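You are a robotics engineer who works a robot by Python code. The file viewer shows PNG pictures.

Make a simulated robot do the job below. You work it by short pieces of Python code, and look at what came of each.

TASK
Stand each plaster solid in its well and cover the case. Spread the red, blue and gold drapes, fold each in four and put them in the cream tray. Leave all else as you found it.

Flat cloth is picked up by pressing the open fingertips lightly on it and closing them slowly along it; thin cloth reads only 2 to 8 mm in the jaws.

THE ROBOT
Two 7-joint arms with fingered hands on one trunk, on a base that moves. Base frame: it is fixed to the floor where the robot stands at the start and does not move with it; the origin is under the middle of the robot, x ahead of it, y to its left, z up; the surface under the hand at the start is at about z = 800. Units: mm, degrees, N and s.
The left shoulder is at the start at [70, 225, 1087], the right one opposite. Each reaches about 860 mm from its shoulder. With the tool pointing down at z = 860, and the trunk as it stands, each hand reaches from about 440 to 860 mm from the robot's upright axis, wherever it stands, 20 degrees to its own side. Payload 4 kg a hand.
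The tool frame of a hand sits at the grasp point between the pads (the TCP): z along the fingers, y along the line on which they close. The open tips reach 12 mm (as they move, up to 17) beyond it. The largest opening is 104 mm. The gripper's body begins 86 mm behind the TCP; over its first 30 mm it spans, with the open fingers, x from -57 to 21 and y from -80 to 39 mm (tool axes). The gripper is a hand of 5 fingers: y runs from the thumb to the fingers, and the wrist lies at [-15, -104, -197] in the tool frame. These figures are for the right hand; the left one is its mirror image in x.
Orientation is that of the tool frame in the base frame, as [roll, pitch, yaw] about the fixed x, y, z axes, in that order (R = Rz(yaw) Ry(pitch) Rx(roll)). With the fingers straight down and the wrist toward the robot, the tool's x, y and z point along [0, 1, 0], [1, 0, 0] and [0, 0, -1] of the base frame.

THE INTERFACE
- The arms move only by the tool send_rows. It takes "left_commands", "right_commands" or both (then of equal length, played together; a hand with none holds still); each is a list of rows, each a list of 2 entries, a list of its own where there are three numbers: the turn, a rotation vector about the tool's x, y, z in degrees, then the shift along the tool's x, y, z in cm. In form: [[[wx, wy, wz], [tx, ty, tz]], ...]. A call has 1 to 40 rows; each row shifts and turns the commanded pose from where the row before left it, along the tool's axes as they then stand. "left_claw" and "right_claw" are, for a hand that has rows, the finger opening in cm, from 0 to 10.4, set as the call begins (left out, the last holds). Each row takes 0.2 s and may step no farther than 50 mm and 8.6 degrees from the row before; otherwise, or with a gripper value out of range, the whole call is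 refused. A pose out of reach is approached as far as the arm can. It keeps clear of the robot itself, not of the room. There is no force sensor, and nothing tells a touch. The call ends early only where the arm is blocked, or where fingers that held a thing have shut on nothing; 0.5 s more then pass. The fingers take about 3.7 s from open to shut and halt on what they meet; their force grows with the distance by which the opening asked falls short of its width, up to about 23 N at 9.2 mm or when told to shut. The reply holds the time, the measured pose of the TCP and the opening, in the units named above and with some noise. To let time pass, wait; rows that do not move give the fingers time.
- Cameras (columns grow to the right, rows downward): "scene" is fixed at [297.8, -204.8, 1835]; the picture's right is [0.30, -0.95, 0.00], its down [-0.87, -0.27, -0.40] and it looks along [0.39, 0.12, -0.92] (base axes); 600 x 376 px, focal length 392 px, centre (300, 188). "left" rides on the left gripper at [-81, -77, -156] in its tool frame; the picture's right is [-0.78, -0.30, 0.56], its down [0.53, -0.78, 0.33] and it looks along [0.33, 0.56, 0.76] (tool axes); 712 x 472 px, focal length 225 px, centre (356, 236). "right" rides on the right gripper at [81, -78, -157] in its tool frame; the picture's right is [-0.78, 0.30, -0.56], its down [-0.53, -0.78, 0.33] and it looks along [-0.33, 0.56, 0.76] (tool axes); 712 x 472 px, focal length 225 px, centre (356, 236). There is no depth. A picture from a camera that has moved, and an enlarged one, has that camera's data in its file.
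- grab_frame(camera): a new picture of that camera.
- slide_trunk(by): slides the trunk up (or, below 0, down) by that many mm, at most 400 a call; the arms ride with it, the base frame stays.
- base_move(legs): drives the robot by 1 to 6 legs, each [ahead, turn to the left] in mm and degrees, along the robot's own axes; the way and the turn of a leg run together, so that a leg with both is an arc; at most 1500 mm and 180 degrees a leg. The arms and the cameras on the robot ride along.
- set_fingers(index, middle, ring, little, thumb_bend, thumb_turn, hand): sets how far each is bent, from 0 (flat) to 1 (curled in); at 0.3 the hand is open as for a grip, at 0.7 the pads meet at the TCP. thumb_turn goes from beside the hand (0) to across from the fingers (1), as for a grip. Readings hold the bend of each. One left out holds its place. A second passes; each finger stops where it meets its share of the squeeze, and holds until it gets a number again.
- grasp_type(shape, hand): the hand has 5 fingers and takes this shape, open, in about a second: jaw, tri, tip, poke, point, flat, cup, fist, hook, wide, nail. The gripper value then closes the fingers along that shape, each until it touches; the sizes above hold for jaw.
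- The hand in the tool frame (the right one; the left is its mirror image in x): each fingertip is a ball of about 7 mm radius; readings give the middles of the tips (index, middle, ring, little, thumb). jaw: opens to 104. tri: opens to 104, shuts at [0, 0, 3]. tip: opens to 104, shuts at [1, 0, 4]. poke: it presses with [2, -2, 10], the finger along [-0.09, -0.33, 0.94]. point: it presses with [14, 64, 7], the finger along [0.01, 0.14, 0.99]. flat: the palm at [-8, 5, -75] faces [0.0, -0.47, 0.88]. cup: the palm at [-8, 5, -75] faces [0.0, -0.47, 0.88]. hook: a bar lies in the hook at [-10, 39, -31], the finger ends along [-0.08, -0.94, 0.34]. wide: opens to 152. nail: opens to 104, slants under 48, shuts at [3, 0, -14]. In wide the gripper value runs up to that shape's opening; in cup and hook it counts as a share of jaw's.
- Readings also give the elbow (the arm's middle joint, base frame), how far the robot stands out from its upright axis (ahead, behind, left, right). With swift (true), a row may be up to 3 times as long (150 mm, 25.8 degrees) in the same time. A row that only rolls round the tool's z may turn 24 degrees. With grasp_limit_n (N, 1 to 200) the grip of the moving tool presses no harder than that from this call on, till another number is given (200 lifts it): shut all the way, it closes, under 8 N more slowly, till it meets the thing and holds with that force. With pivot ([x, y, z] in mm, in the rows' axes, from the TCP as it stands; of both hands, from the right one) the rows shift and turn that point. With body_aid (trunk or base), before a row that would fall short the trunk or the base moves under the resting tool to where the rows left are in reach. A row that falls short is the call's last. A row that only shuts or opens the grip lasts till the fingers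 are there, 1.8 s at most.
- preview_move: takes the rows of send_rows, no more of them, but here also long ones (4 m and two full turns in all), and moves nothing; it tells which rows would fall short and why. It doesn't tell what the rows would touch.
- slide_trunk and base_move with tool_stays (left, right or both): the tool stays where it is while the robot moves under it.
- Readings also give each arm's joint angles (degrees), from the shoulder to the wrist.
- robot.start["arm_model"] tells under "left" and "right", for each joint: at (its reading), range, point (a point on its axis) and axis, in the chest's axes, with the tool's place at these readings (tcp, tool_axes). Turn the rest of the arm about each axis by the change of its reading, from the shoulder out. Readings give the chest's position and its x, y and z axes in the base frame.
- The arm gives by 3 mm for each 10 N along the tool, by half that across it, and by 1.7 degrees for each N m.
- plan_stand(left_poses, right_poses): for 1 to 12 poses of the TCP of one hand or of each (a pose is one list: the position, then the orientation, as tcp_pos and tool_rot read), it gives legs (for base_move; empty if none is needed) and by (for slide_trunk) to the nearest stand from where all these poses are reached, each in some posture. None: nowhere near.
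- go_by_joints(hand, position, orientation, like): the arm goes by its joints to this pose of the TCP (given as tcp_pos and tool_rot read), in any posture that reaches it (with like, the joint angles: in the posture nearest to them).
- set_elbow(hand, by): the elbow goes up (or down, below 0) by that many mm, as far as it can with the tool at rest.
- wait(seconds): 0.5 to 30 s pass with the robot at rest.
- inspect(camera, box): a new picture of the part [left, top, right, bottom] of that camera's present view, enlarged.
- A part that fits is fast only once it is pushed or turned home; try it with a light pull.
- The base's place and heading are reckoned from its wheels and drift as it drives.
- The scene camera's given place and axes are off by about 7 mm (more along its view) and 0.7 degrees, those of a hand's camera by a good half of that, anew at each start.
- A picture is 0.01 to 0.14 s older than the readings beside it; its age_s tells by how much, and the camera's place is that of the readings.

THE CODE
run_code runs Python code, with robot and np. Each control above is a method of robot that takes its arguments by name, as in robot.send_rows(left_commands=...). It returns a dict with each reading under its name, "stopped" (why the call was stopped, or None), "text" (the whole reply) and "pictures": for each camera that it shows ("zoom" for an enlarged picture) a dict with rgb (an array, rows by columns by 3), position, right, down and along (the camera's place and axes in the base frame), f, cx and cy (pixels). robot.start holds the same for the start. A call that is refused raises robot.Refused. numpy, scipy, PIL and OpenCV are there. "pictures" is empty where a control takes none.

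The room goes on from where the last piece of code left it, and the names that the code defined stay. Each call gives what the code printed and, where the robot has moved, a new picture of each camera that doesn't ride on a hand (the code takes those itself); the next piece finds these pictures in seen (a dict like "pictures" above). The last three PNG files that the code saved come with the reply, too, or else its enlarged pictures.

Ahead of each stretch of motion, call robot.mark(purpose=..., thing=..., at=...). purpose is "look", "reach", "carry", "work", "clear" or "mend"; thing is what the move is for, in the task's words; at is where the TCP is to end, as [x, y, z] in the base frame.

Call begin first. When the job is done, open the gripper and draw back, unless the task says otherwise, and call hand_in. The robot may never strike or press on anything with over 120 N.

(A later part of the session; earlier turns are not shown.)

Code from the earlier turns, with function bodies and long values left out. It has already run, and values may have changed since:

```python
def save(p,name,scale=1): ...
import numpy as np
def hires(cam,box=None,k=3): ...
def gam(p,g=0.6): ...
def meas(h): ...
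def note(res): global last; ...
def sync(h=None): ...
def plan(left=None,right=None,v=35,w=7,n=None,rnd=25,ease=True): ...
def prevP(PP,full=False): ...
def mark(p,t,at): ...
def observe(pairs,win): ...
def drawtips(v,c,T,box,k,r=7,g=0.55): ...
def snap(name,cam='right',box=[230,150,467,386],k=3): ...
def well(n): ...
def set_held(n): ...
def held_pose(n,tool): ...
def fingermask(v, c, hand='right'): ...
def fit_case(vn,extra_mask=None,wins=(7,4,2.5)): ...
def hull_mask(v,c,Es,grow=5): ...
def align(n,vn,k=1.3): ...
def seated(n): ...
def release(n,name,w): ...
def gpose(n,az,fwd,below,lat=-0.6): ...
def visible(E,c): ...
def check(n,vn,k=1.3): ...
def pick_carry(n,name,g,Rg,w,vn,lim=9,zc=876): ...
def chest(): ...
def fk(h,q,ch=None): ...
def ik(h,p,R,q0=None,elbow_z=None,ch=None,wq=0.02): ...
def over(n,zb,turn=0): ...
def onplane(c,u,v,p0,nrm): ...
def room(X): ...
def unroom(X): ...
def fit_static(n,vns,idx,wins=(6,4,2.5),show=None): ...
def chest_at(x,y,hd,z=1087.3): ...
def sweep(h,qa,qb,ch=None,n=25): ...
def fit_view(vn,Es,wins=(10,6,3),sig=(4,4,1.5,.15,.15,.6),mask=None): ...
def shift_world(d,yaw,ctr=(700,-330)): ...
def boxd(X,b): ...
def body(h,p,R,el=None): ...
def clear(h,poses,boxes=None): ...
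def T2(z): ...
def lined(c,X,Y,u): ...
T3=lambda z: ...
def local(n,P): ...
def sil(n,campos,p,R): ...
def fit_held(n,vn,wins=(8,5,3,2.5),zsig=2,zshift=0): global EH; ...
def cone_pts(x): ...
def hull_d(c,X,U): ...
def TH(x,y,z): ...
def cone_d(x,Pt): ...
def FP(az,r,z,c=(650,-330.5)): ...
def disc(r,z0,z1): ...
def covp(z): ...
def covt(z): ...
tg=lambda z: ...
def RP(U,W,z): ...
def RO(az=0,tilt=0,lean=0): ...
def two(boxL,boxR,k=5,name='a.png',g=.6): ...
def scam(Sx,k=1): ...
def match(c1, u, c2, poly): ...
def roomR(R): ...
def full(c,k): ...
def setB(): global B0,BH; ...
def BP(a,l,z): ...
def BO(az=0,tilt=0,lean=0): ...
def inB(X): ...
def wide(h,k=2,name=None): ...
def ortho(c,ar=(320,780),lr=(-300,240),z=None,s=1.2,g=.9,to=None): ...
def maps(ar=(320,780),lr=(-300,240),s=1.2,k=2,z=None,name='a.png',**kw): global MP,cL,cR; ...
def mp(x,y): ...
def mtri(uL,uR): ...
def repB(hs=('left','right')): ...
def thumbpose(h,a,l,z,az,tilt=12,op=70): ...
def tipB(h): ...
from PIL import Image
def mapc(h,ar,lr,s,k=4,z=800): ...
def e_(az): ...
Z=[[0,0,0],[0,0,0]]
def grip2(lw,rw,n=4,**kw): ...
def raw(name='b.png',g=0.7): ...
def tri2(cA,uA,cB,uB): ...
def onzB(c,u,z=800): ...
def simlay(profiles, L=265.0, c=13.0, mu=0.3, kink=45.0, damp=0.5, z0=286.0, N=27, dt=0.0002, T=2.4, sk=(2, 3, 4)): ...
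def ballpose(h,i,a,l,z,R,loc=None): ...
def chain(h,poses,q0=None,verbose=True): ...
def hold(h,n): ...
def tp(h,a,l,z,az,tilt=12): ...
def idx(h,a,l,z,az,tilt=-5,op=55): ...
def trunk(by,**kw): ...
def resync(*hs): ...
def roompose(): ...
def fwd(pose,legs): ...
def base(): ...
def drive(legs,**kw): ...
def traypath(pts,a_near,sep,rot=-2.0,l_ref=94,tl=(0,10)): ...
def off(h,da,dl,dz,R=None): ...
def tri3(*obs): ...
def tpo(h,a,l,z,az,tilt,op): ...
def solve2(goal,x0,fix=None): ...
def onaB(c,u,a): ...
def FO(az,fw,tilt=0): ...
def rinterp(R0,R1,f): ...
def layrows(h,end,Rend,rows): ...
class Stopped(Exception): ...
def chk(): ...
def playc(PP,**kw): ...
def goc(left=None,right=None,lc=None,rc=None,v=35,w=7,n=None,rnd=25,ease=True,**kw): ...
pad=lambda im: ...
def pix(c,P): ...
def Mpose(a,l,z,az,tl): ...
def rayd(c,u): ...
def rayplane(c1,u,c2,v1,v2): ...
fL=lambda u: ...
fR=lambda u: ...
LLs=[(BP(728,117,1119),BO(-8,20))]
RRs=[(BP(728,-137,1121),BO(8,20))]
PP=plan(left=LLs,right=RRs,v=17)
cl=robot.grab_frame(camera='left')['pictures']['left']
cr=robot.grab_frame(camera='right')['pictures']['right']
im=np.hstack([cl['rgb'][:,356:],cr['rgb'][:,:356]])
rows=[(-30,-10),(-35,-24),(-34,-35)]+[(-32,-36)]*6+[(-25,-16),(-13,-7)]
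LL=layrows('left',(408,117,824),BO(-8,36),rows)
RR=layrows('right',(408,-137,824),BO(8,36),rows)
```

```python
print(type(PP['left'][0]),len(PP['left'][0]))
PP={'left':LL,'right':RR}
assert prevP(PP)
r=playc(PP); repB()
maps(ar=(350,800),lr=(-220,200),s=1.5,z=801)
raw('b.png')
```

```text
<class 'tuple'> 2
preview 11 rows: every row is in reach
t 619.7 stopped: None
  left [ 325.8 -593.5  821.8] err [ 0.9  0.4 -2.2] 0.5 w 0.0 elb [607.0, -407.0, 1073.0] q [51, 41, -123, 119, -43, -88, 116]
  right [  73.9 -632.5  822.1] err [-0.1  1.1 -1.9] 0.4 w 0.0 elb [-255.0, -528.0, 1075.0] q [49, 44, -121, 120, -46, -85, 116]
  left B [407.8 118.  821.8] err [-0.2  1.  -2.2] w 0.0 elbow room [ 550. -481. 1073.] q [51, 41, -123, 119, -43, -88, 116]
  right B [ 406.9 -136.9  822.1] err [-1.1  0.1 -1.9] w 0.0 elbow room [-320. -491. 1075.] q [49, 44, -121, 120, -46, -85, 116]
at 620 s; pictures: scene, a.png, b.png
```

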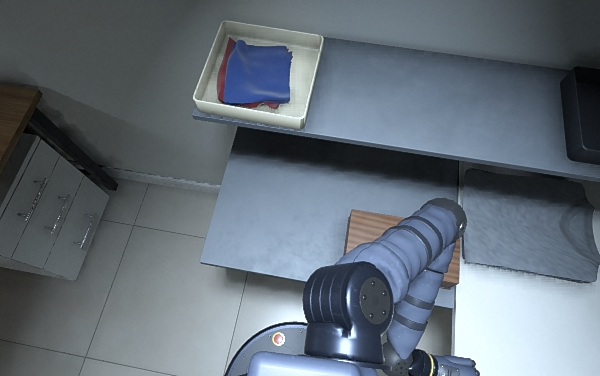

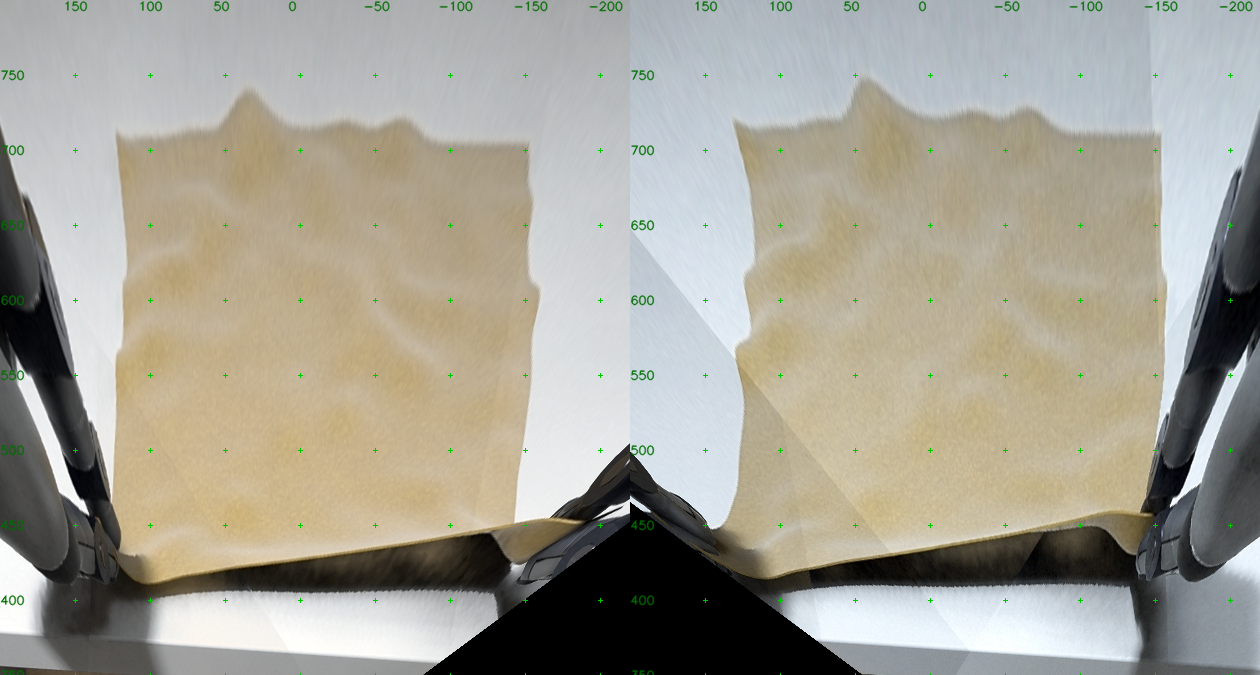

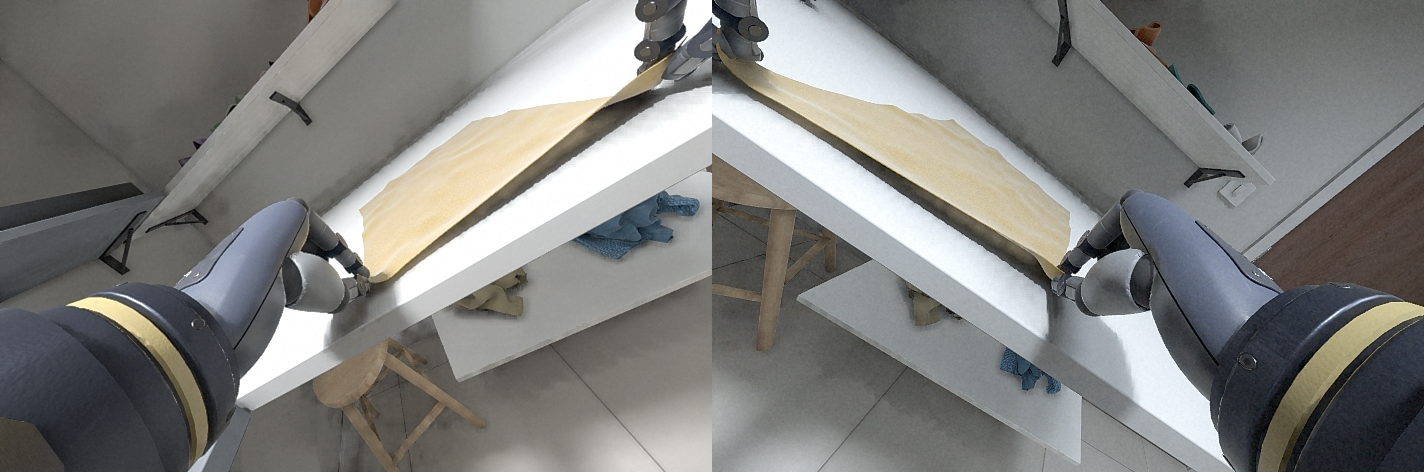

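```python
mark('clear','gold drape',BP(380,120,840))
r=goc(left=[(BP(405,118,826),BO(-8,44))],right=[(BP(405,-138,826),BO(8,44))],n=2)
r=grip2(18,18,2); sync('left'); sync('right')
r=goc(left=[(BP(374,124,826),BO(-8,42))],right=[(BP(374,-144,826),BO(8,42))],v=12)
mark('reach','gold drape: middles of the side edges',BP(553,110,900))
LLp=[(BP(380,126,875),BO(-6,32)),(BP(540,125,905),BO(0,0))]; RRp=[(BP(380,-148,875),BO(6,32)),(BP(540,-152,905),BO(0,0))]
PP=plan(left=LLp,right=RRp,v=28); assert prevP(PP)
r=playc(PP,lc=48,rc=48); repB()
maps(ar=(350,780),lr=(-220,200),s=1.6,z=801.5)
```

```text
t 620.6 stopped: None
  left [ 326.4 -590.5  824.3] err [ 1.   0.3 -1.7] 0.4 w 0.0 elb [602.0, -395.0, 1056.0] q [46, 40, -123, 116, -54, -91, 118]
  right [  72.9 -629.7  824.3] err [ 0.3  1.1 -1.7] 0.1 w 0.0 elb [-251.0, -519.0, 1059.0] q [46, 43, -122, 116, -56, -90, 119]
stopped None
t 623.4 stopped: None
  left [ 326.3 -559.2  826.3] err [-0.2 -0.   0.3] 0.3 w 18.8 elb [611.0, -369.0, 1048.0] q [41, 43, -120, 119, -58, -92, 116]
  right [  61.3 -601.5  826. ] err [-0.5 -0.4  0. ] 0.2 w 19.7 elb [-267.0, -500.0, 1057.1] q [41, 46, -121, 119, -59, -90, 117]
preview 10 rows: every row is in reach
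t 625.9 stopped: None
  left [ 352.8 -723.   905.8] err [-0.6 -0.   0.8] 0.5 w 46.6 elb [613.0, -463.0, 1169.0] q [74, 41, -96, 111, 34, -70, 83]
  right [  80.6 -766.2  905.4] err [0.8 0.1 0.4] 0.2 w 47.0 elb [-242.0, -588.0, 1177.0] q [75, 44, -98, 111, 36, -68, 81]
  left B [539.9 124.4 905.8] err [-0.1 -0.6  0.8] w 46.6 elbow room [ 549. -538. 1169.] q [74, 41, -96, 111, 34, -70, 83]
  right B [ 540.  -151.2  905.4] err [-0.   0.8  0.4] w 47.0 elbow room [-315. -552. 1177.] q [75, 44, -98, 111, 36, -68, 81]
at 626 s; pictures: scene, a.png
```

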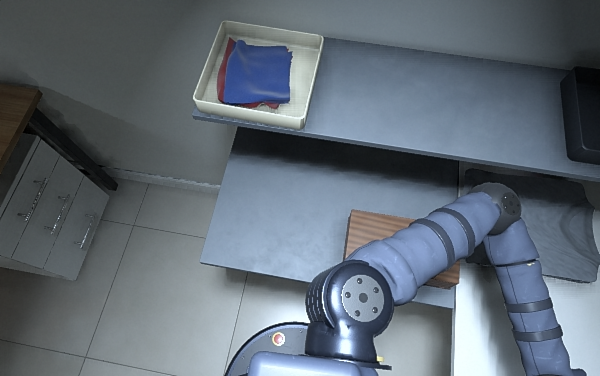

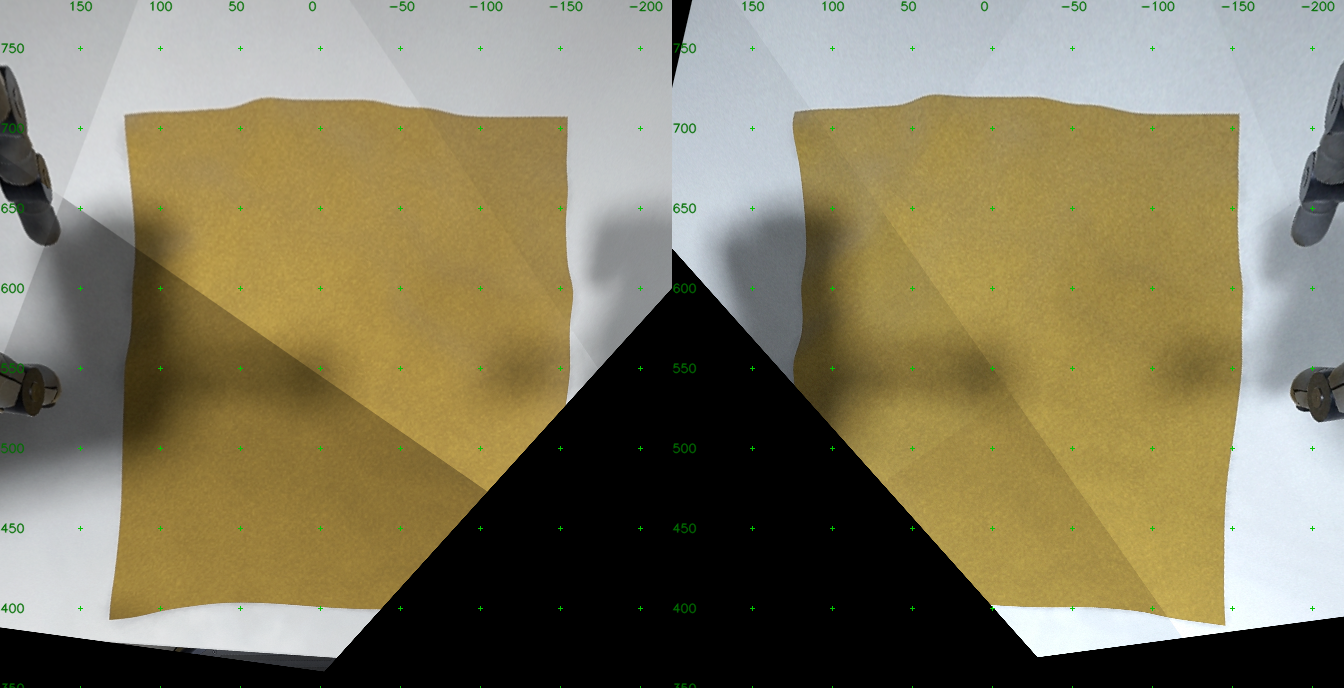

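```python
Rq=BO(-1.5,-0.7)
mark('work','gold drape: first fold',BP(552.5,108,811))
r=goc(left=[(BP(552.5,109,830),Rq),(BP(552.5,108.5,816),Rq)],right=[(BP(547.5,-142,830),Rq),(BP(547.5,-142,816),Rq)],v=18)
repB(); print(tipB('left'),tipB('right'))
eL=inB(meas('left')[0])[2]-816; eR=inB(meas('right')[0])[2]-816; print(eL,eR)
r=goc(left=[(BP(552.5,108.5,809.3-eL),Rq)],right=[(BP(547.5,-142,809.3-eR),Rq)],n=2)
repB(); print(tipB('left'),tipB('right'))
maps(ar=(350,780),lr=(-220,200),s=1.6,z=801.5)
```

```text
t 627.9 stopped: None
  left [ 339.2 -738.2  817.4] err [ 0.1 -0.3  1.4] 0.3 w 46.6 elb [583.0, -474.0, 1126.0] q [66, 34, -100, 97, 27, -61, 84]
  right [  91.1 -772.1  816.3] err [0.2 0.1 0.3] 0.1 w 47.0 elb [-212.0, -591.0, 1134.0] q [67, 37, -102, 99, 27, -61, 87]
  left B [552.8 108.6 817.4] err [0.3 0.1 1.4] w 46.6 elbow room [ 518. -545. 1126.] q [66, 34, -100, 97, 27, -61, 84]
  right B [ 547.5 -141.8  816.3] err [-0.   0.2  0.3] w 47.0 elbow room [-286. -559. 1134.] q [67, 37, -102, 99, 27, -61, 87]
[[583.1 107.9 813.3]
 [521.5 109.6 814.9]] [[ 578.3 -142.4  811.5]
 [ 515.1 -140.9  813.8]]
1.3999999999999773 0.2999999999999545
t 628.7 stopped: None
  left [ 338.5 -738.   812.3] err [-0.6 -0.1  4.4] 0.5 w 46.6 elb [582.0, -473.0, 1122.0] q [65, 34, -99, 97, 26, -61, 84]
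  right [  91.4 -771.6  812.5] err [0.5 0.6 3.5] 0.3 w 47.2 elb [-211.0, -591.0, 1131.0] q [66, 37, -102, 99, 26, -61, 87]
  left B [552.5 107.9 812.3] err [-0.  -0.6  4.4] w 46.6 elbow room [ 517. -544. 1122.] q [65, 34, -99, 97, 26, -61, 84]
  right B [ 547.  -141.4  812.5] err [-0.5  0.6  3.5] w 47.2 elbow room [-285. -559. 1131.] q [66, 37, -102, 99, 26, -61, 87]
[[582.9 107.2 808.4]
 [521.2 108.9 809.6]] [[ 577.9 -142.   807.9]
 [ 514.7 -140.6  809.7]]
at 629 s; pictures: scene, a.png
```

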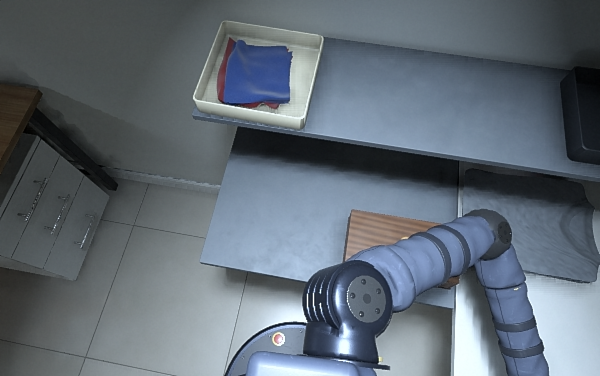

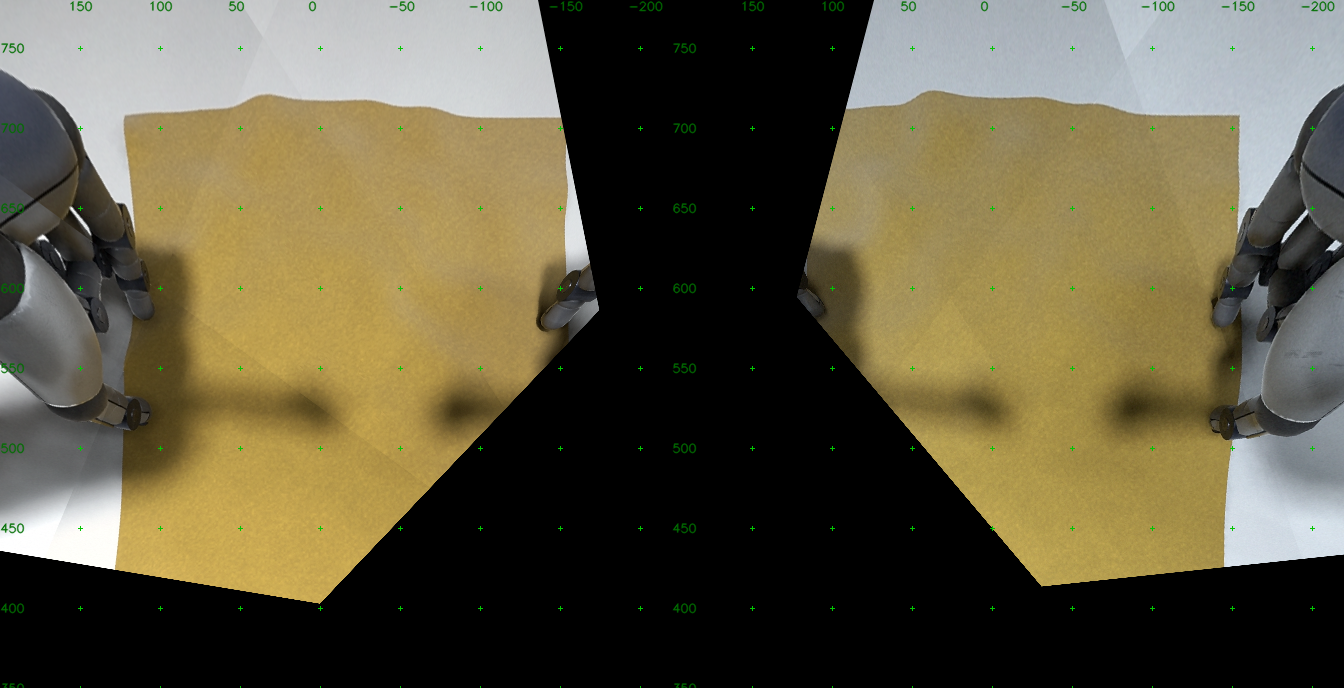

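```python
r=grip2(0,0,3,grasp_limit_n=13)
repB(); print(tipB('left'),tipB('right'))
maps(ar=(350,780),lr=(-220,200),s=1.6,z=801.5)
a=hires('left',[310,220,430,340],5); b=hires('right',[282,220,402,340],5)
Image.fromarray(np.hstack([gam(a,.6)['rgb'],gam(b,.6)['rgb']])).save('b.png')
```

```text
stopped None
  left B [552.4 106.8 812.6] err [-0.1 -1.7  4.7] w 0.0 elbow room [ 516. -544. 1122.] q [65, 34, -99, 97, 27, -61, 84]
  right B [ 547.4 -140.2  812.7] err [-0.1  1.8  3.7] w 0.0 elbow room [-285. -559. 1131.] q [66, 37, -101, 99, 26, -61, 87]
[[557.5 104.4 808.1]
 [548.5 108.9 809.3]] [[ 553.5 -138.2  807.8]
 [ 540.9 -141.5  809.8]]
at 632 s; pictures: scene, a.png, b.png
```

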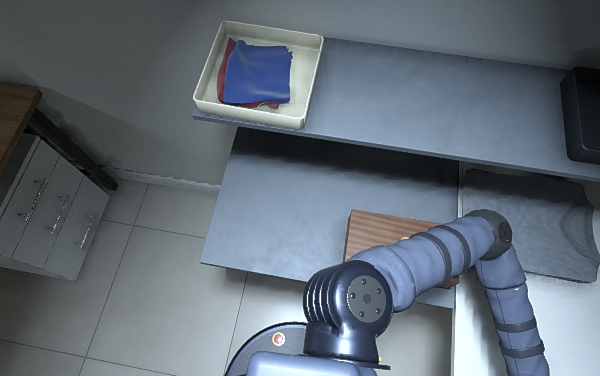

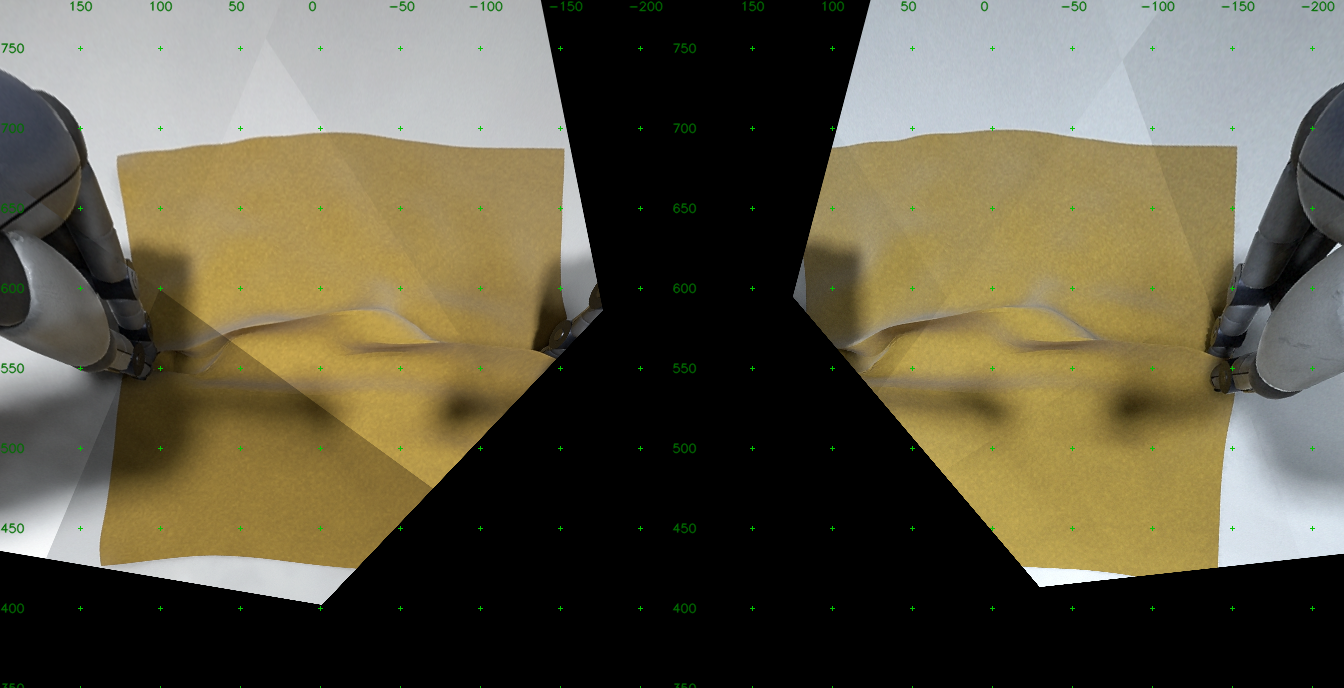

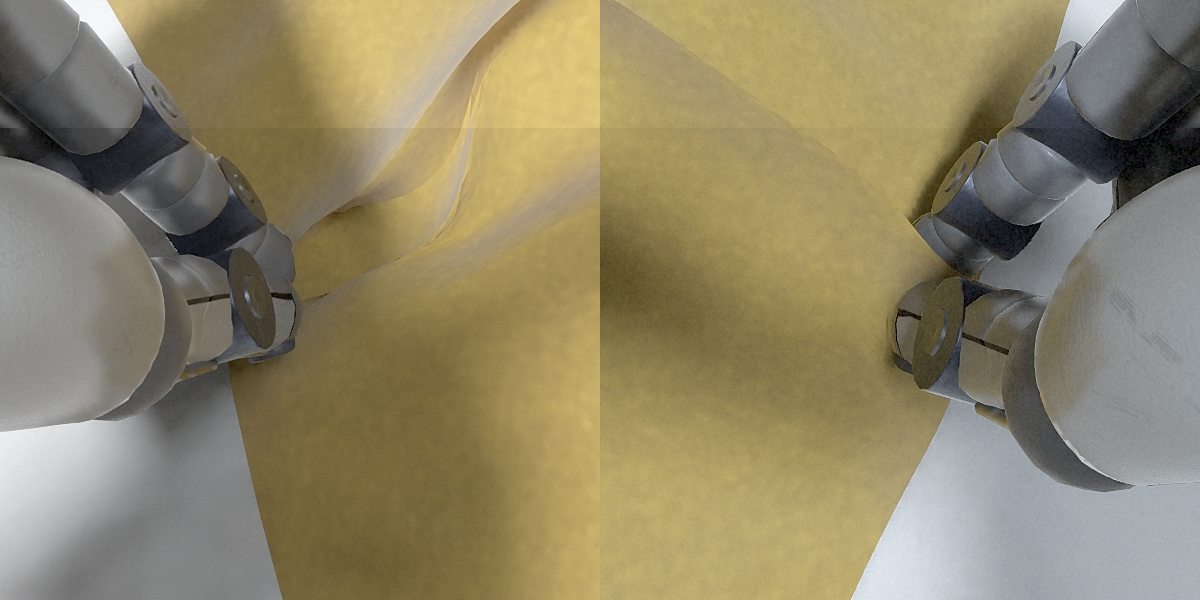

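```python
r=goc(left=[(BP(554,109,846),BO(-1.5,2))],right=[(BP(551,-143,847),BO(-1.5,2))],v=12)
repB()
a=hires('left',[310,200,470,360],4); b=hires('right',[242,200,402,360],4)
i1=np.hstack([gam(a,.6)['rgb'],gam(b,.6)['rgb']])
cl=robot.grab_frame(camera='left')['pictures']['left']; cr=robot.grab_frame(camera='right')['pictures']['right']
print(pix(cr,BP(554,109,840)),pix(cl,BP(551,-143,840)))
Image.fromarray(i1).save('a.png'); raw('b.png')
```

```text
t 634.1 stopped: None
  left [ 339.3 -739.   847.7] err [-0.5  0.3  1.7] 0.5 w 0.0 elb [592.0, -470.0, 1134.0] q [67, 36, -98, 102, 25, -65, 84]
  right [  90.6 -775.6  847.7] err [0.1 0.2 0.7] 0.4 w 0.0 elb [-222.0, -590.0, 1144.0] q [69, 39, -100, 104, 27, -64, 86]
  left B [553.6 108.5 847.7] err [-0.4 -0.5  1.7] w 0.0 elbow room [ 527. -542. 1134.] q [67, 36, -98, 102, 25, -65, 84]
  right B [ 550.8 -142.8  847.7] err [-0.2  0.2  0.7] w 0.0 elbow room [-296. -557. 1144.] q [69, 39, -100, 104, 27, -64, 86]
[-56.7  43.9] [757.5  32.3]
at 634 s; pictures: scene, a.png, b.png
```

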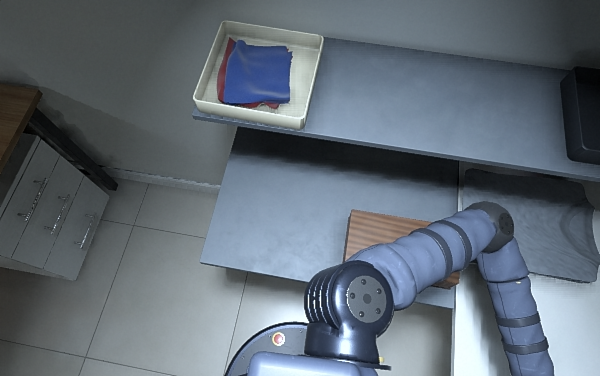

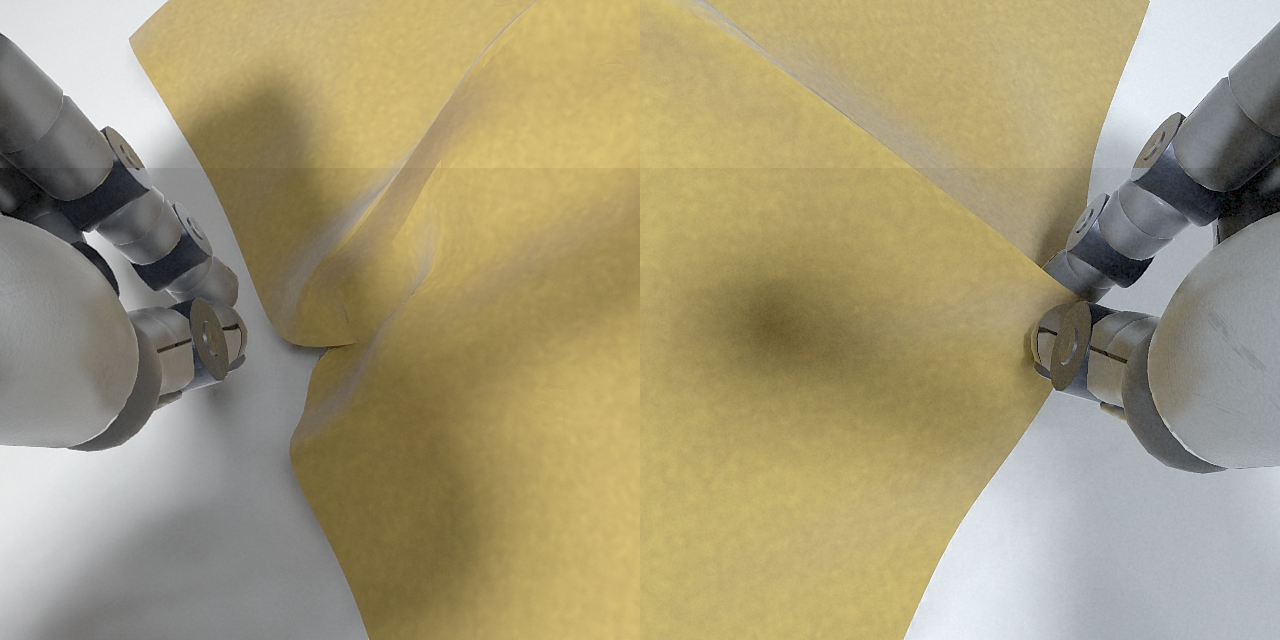

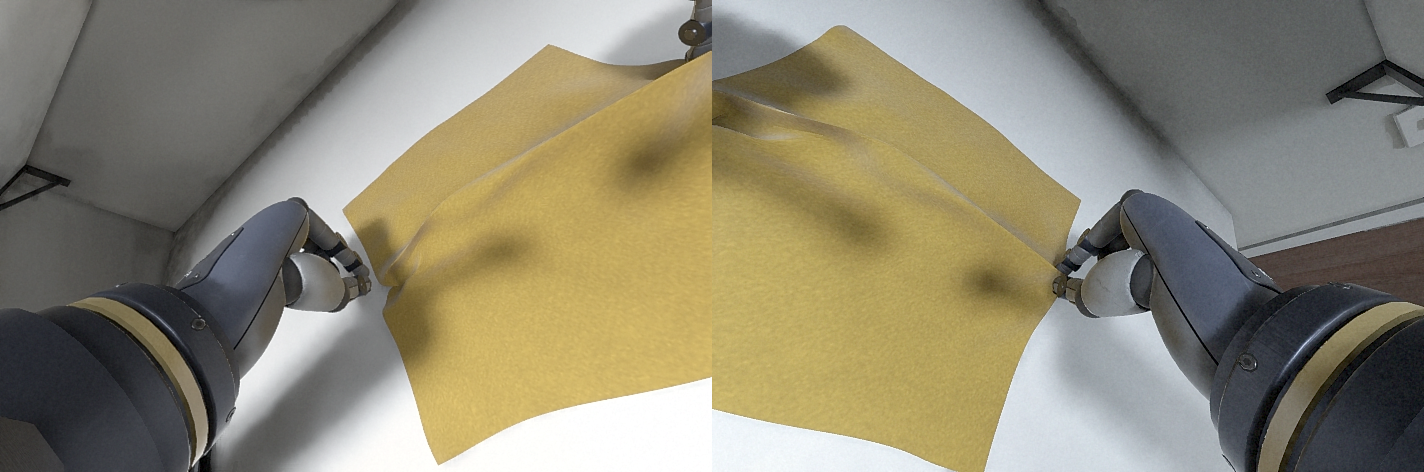

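```python
maps(ar=(380,730),lr=(-190,170),s=1.9,z=803)
a=hires('left',[350,220,450,340],7); save(gam(a,.8),'b.png')
```

```text
at 634 s; pictures: a.png, b.png
```

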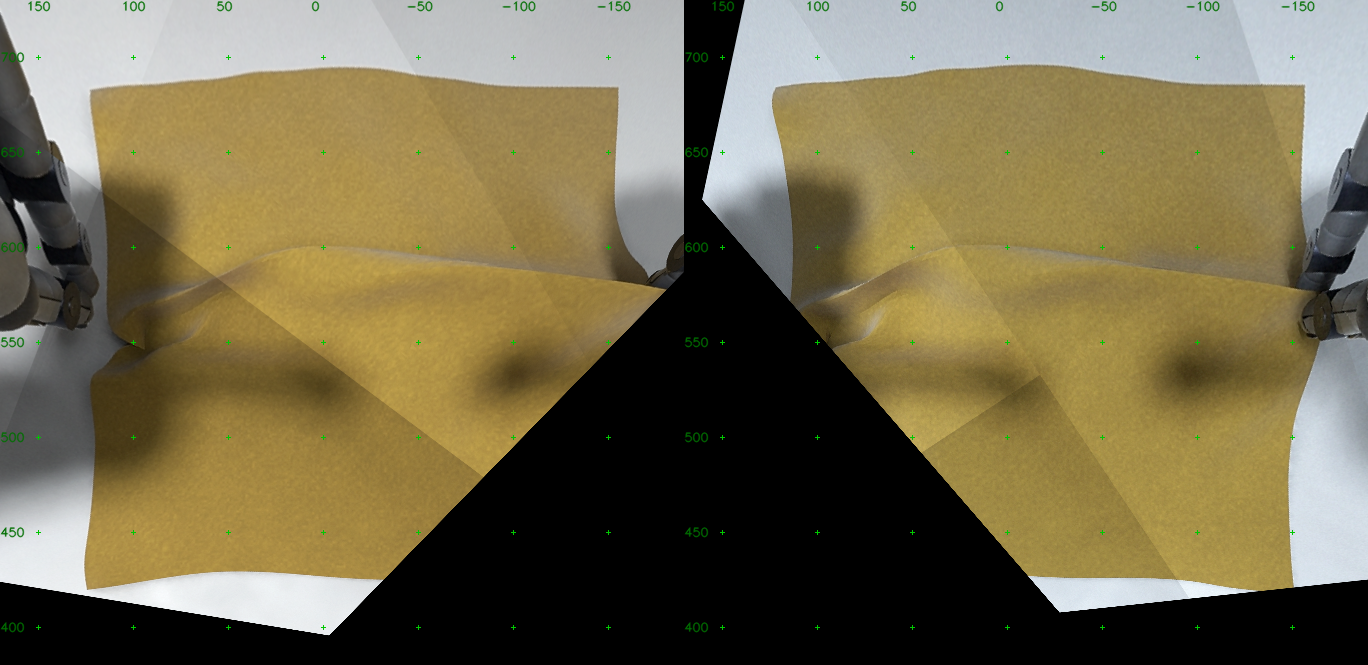

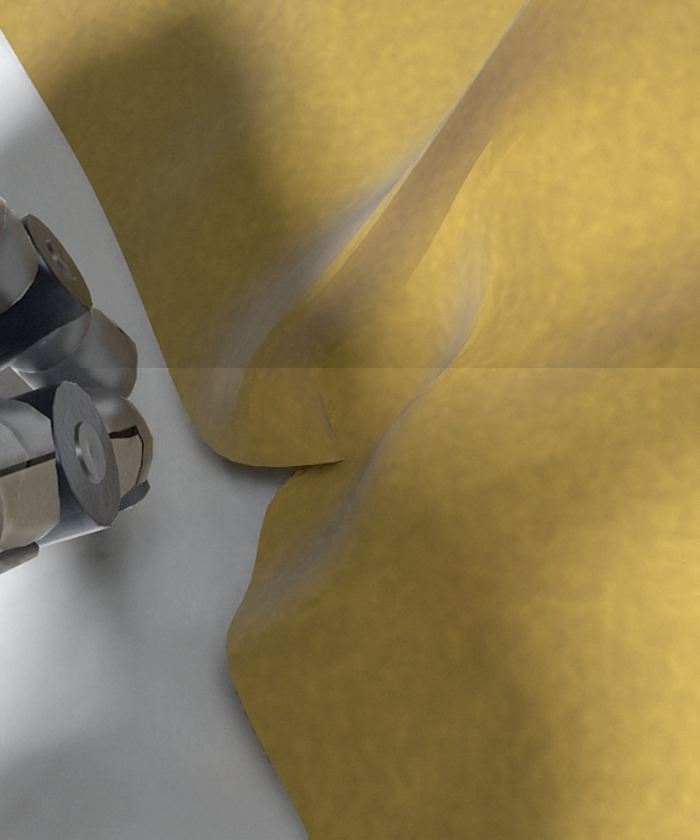

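```python
mark('mend','gold drape: flatten the pleat at its left edge',BP(552,104,811))
Rq=BO(-2,-0.7)
r=goc(left=[(BP(552,105,832),Rq)],n=6,lc=48)
sync('left')
r=goc(left=[(BP(552,104,809.3),Rq)],v=9)
repB(('left',)); print(tipB('left'))
r=robot.send_rows(left_commands=[Z]*2,left_claw=10.2); note(r); print(r['stopped'])
repB(('left',)); print(tipB('left'))
maps(ar=(370,740),lr=(-190,170),s=1.8,z=802)
```

```text
t 635.8 stopped: None
  left [ 335.3 -737.8  833.3] err [-0.3  0.2  1.3] 0.7 w 46.6 elb [586.0, -474.0, 1132.0] q [67, 35, -99, 100, 28, -62, 83]
t 637.2 stopped: None
  left [ 334.  -738.8  812.4] err [-0.6 -0.7  3.1] 0.4 w 46.9 elb [578.0, -475.0, 1120.0] q [65, 33, -99, 96, 26, -62, 84]
  left B [552.6 103.3 812.4] err [ 0.6 -0.7  3.1] w 46.9 elbow room [ 512. -545. 1120.] q [65, 33, -99, 96, 26, -62, 84]
[[582.8 102.8 807.8]
 [520.9 103.9 810.4]]
None
  left B [552.  103.5 810.4] err [-0.  -0.5  1.1] w 102.2 elbow room [ 512. -545. 1120.] q [65, 33, -99, 96, 27, -61, 84]
[[609.1 101.2 806.4]
 [492.1 105.5 808.7]]
at 639 s; pictures: scene, a.png
```

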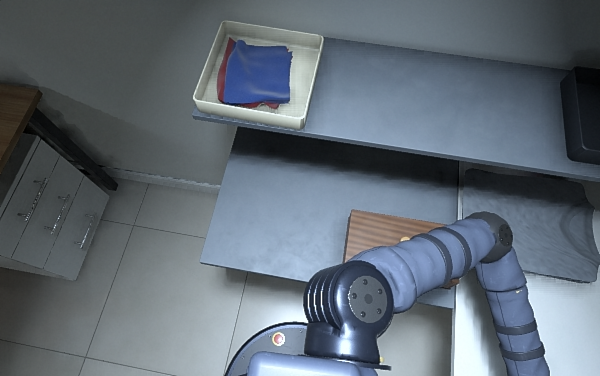

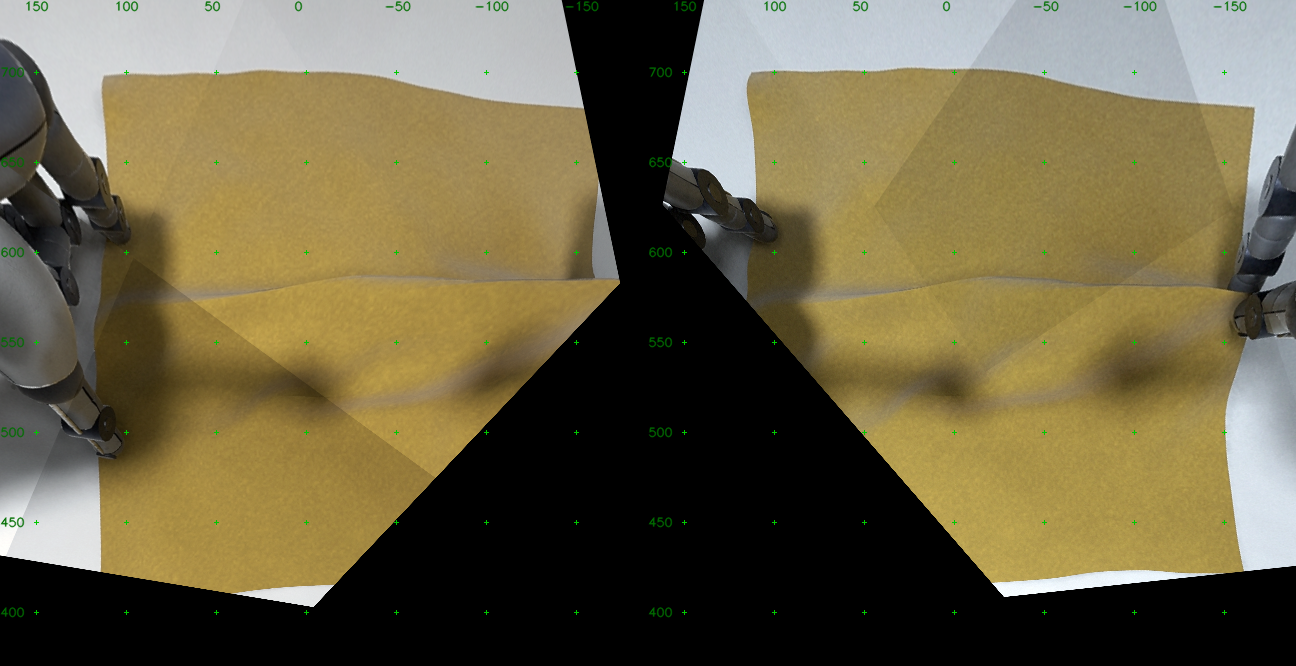

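```python
r=goc(left=[(BP(551,103,826),Rq)],n=2)
r=goc(left=[(BP(545,97,834),Rq)],n=8,lc=54); sync('left')
repB(('left',))
maps(ar=(370,740),lr=(-190,170),s=1.8,z=801.5)
raw('b.png')
```

```text
t 639.6 stopped: None
  left [ 333.3 -736.3  825.8] err [-0.1  1.  -0.2] 0.4 w 101.0 elb [582.0, -475.0, 1126.0] q [66, 34, -98, 98, 28, -63, 83]
t 643.0 stopped: None
  left [ 326.2 -732.8  833.6] err [-0.4 -0.5 -0.4] 0.5 w 52.2 elb [580.0, -479.0, 1131.0] q [67, 34, -99, 100, 29, -65, 84]
  left B [545.4  96.6 833.6] err [0. 0. 0.] w 52.2 elbow room [ 514. -549. 1131.] q [67, 34, -99, 100, 29, -65, 84]
at 643 s; pictures: scene, a.png, b.png
```

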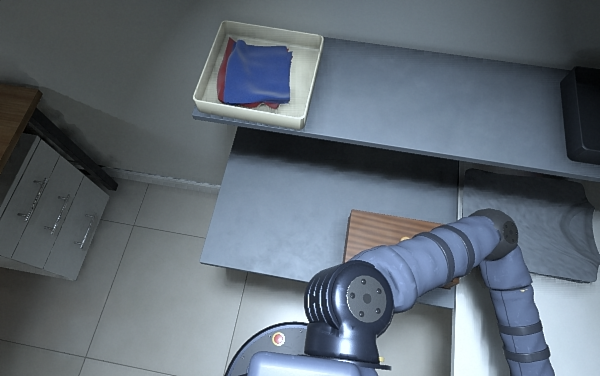

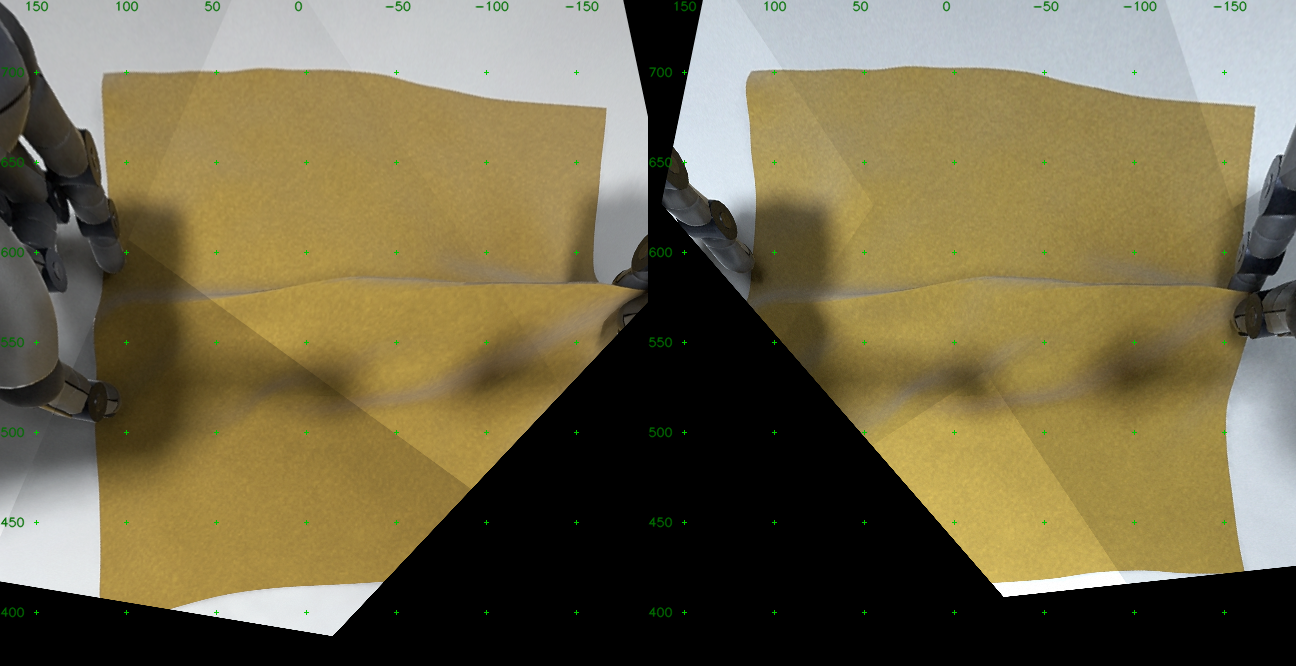

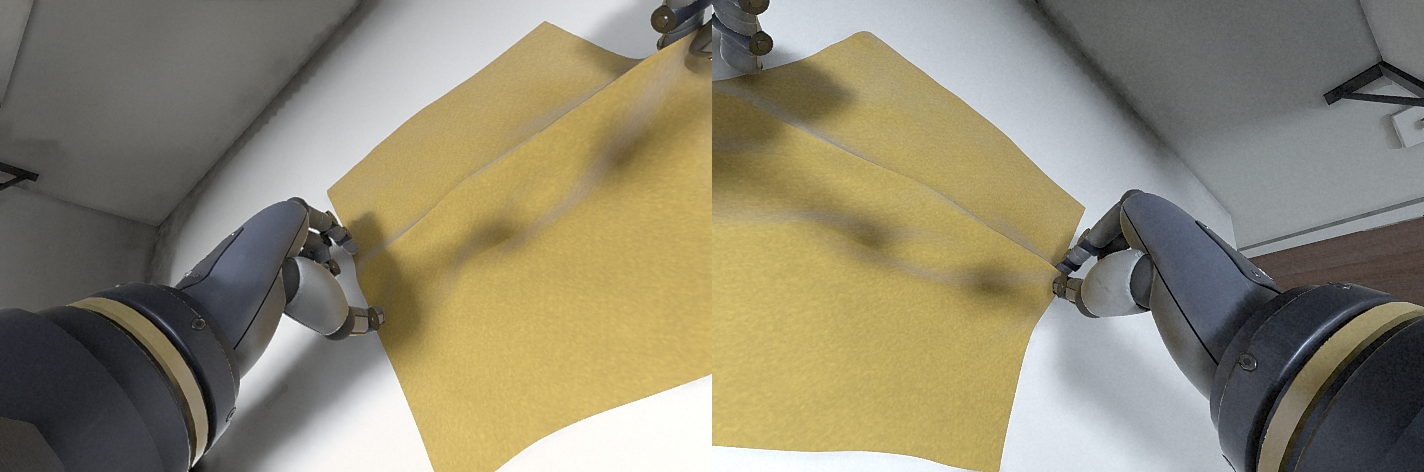

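```python
Rq=BO(0,-0.5)
r=goc(left=[(BP(547.5,95,809.3),Rq)],v=9)
repB(('left',)); print(tipB('left'))
r=robot.send_rows(left_commands=[Z]*3,left_claw=0,grasp_limit_n=13); note(r); print(r['stopped'])
repB(('left',)); print(tipB('left'))
maps(ar=(370,740),lr=(-190,170),s=1.8,z=801.5)
a=hires('left',[310,220,430,340],6); save(gam(a,.7),'b.png')
```

```text
t 644.5 stopped: None
  left [ 324.5 -735.5  812.1] err [-0.5 -0.4  2.8] 0.5 w 52.6 elb [573.0, -478.0, 1116.0] q [64, 32, -99, 97, 25, -64, 86]
  left B [547.8  94.5 812.1] err [ 0.3 -0.5  2.8] w 52.6 elbow room [ 507. -547. 1116.] q [64, 32, -99, 97, 25, -64, 86]
[[580.2  93.8 807.6]
 [513.4  94.4 808.9]]
None
  left B [548.5  94.4 813.3] err [ 1.  -0.6  4. ] w 0.0 elbow room [ 507. -547. 1117.] q [64, 32, -99, 97, 26, -64, 86]
[[555.4  92.2 808.2]
 [541.4  92.3 809.9]]
at 648 s; pictures: scene, a.png, b.png
```

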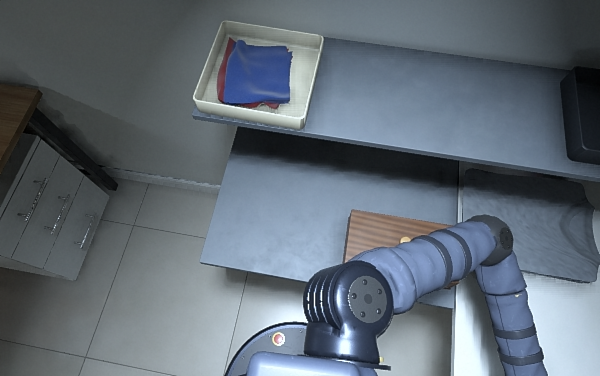

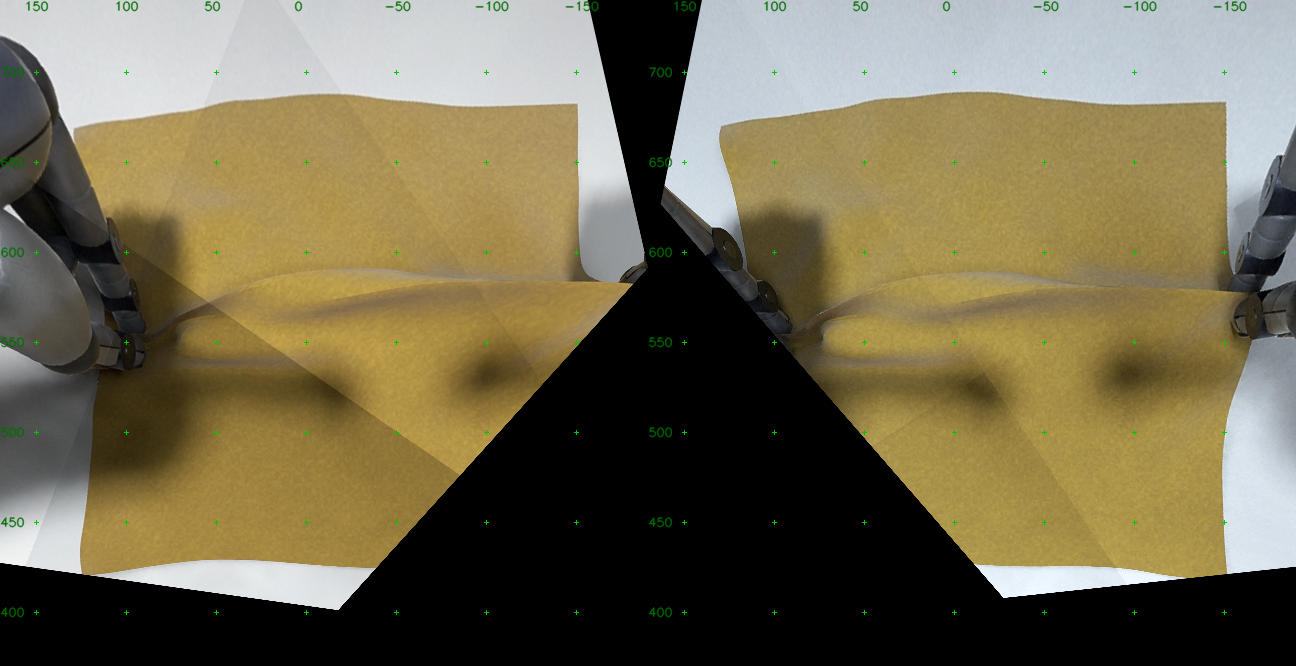

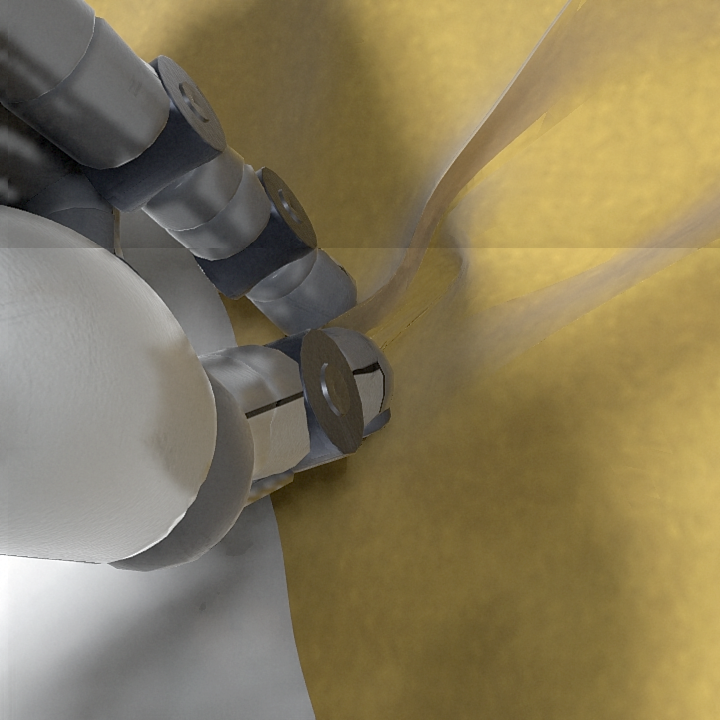

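```python
r=goc(left=[(BP(550,97,847),BO(0,2))],v=11)
repB()
a=hires('left',[310,200,470,360],4)
cr=robot.grab_frame(camera='right')['pictures']['right']
b=hires('right',[0,0,160,160],4)
Image.fromarray(np.hstack([gam(a,.7)['rgb'],gam(b,.7)['rgb']])).save('a.png'); raw('b.png')
```

```text
t 649.5 stopped: None
  left [ 327.3 -737.1  847.5] err [-0.   0.2  0.5] 0.2 w 0.0 elb [583.0, -478.0, 1133.0] q [67, 34, -98, 102, 26, -67, 87]
  left B [549.8  97.  847.5] err [-0.2 -0.   0.5] w 0.0 elbow room [ 517. -549. 1133.] q [67, 34, -98, 102, 26, -67, 87]
  right B [ 551.1 -143.1  847.1] err [ 0.1 -0.1  0.1] w 0.0 elbow room [-296. -556. 1143.] q [68, 39, -100, 104, 26, -64, 87]
at 650 s; pictures: scene, a.png, b.png
```

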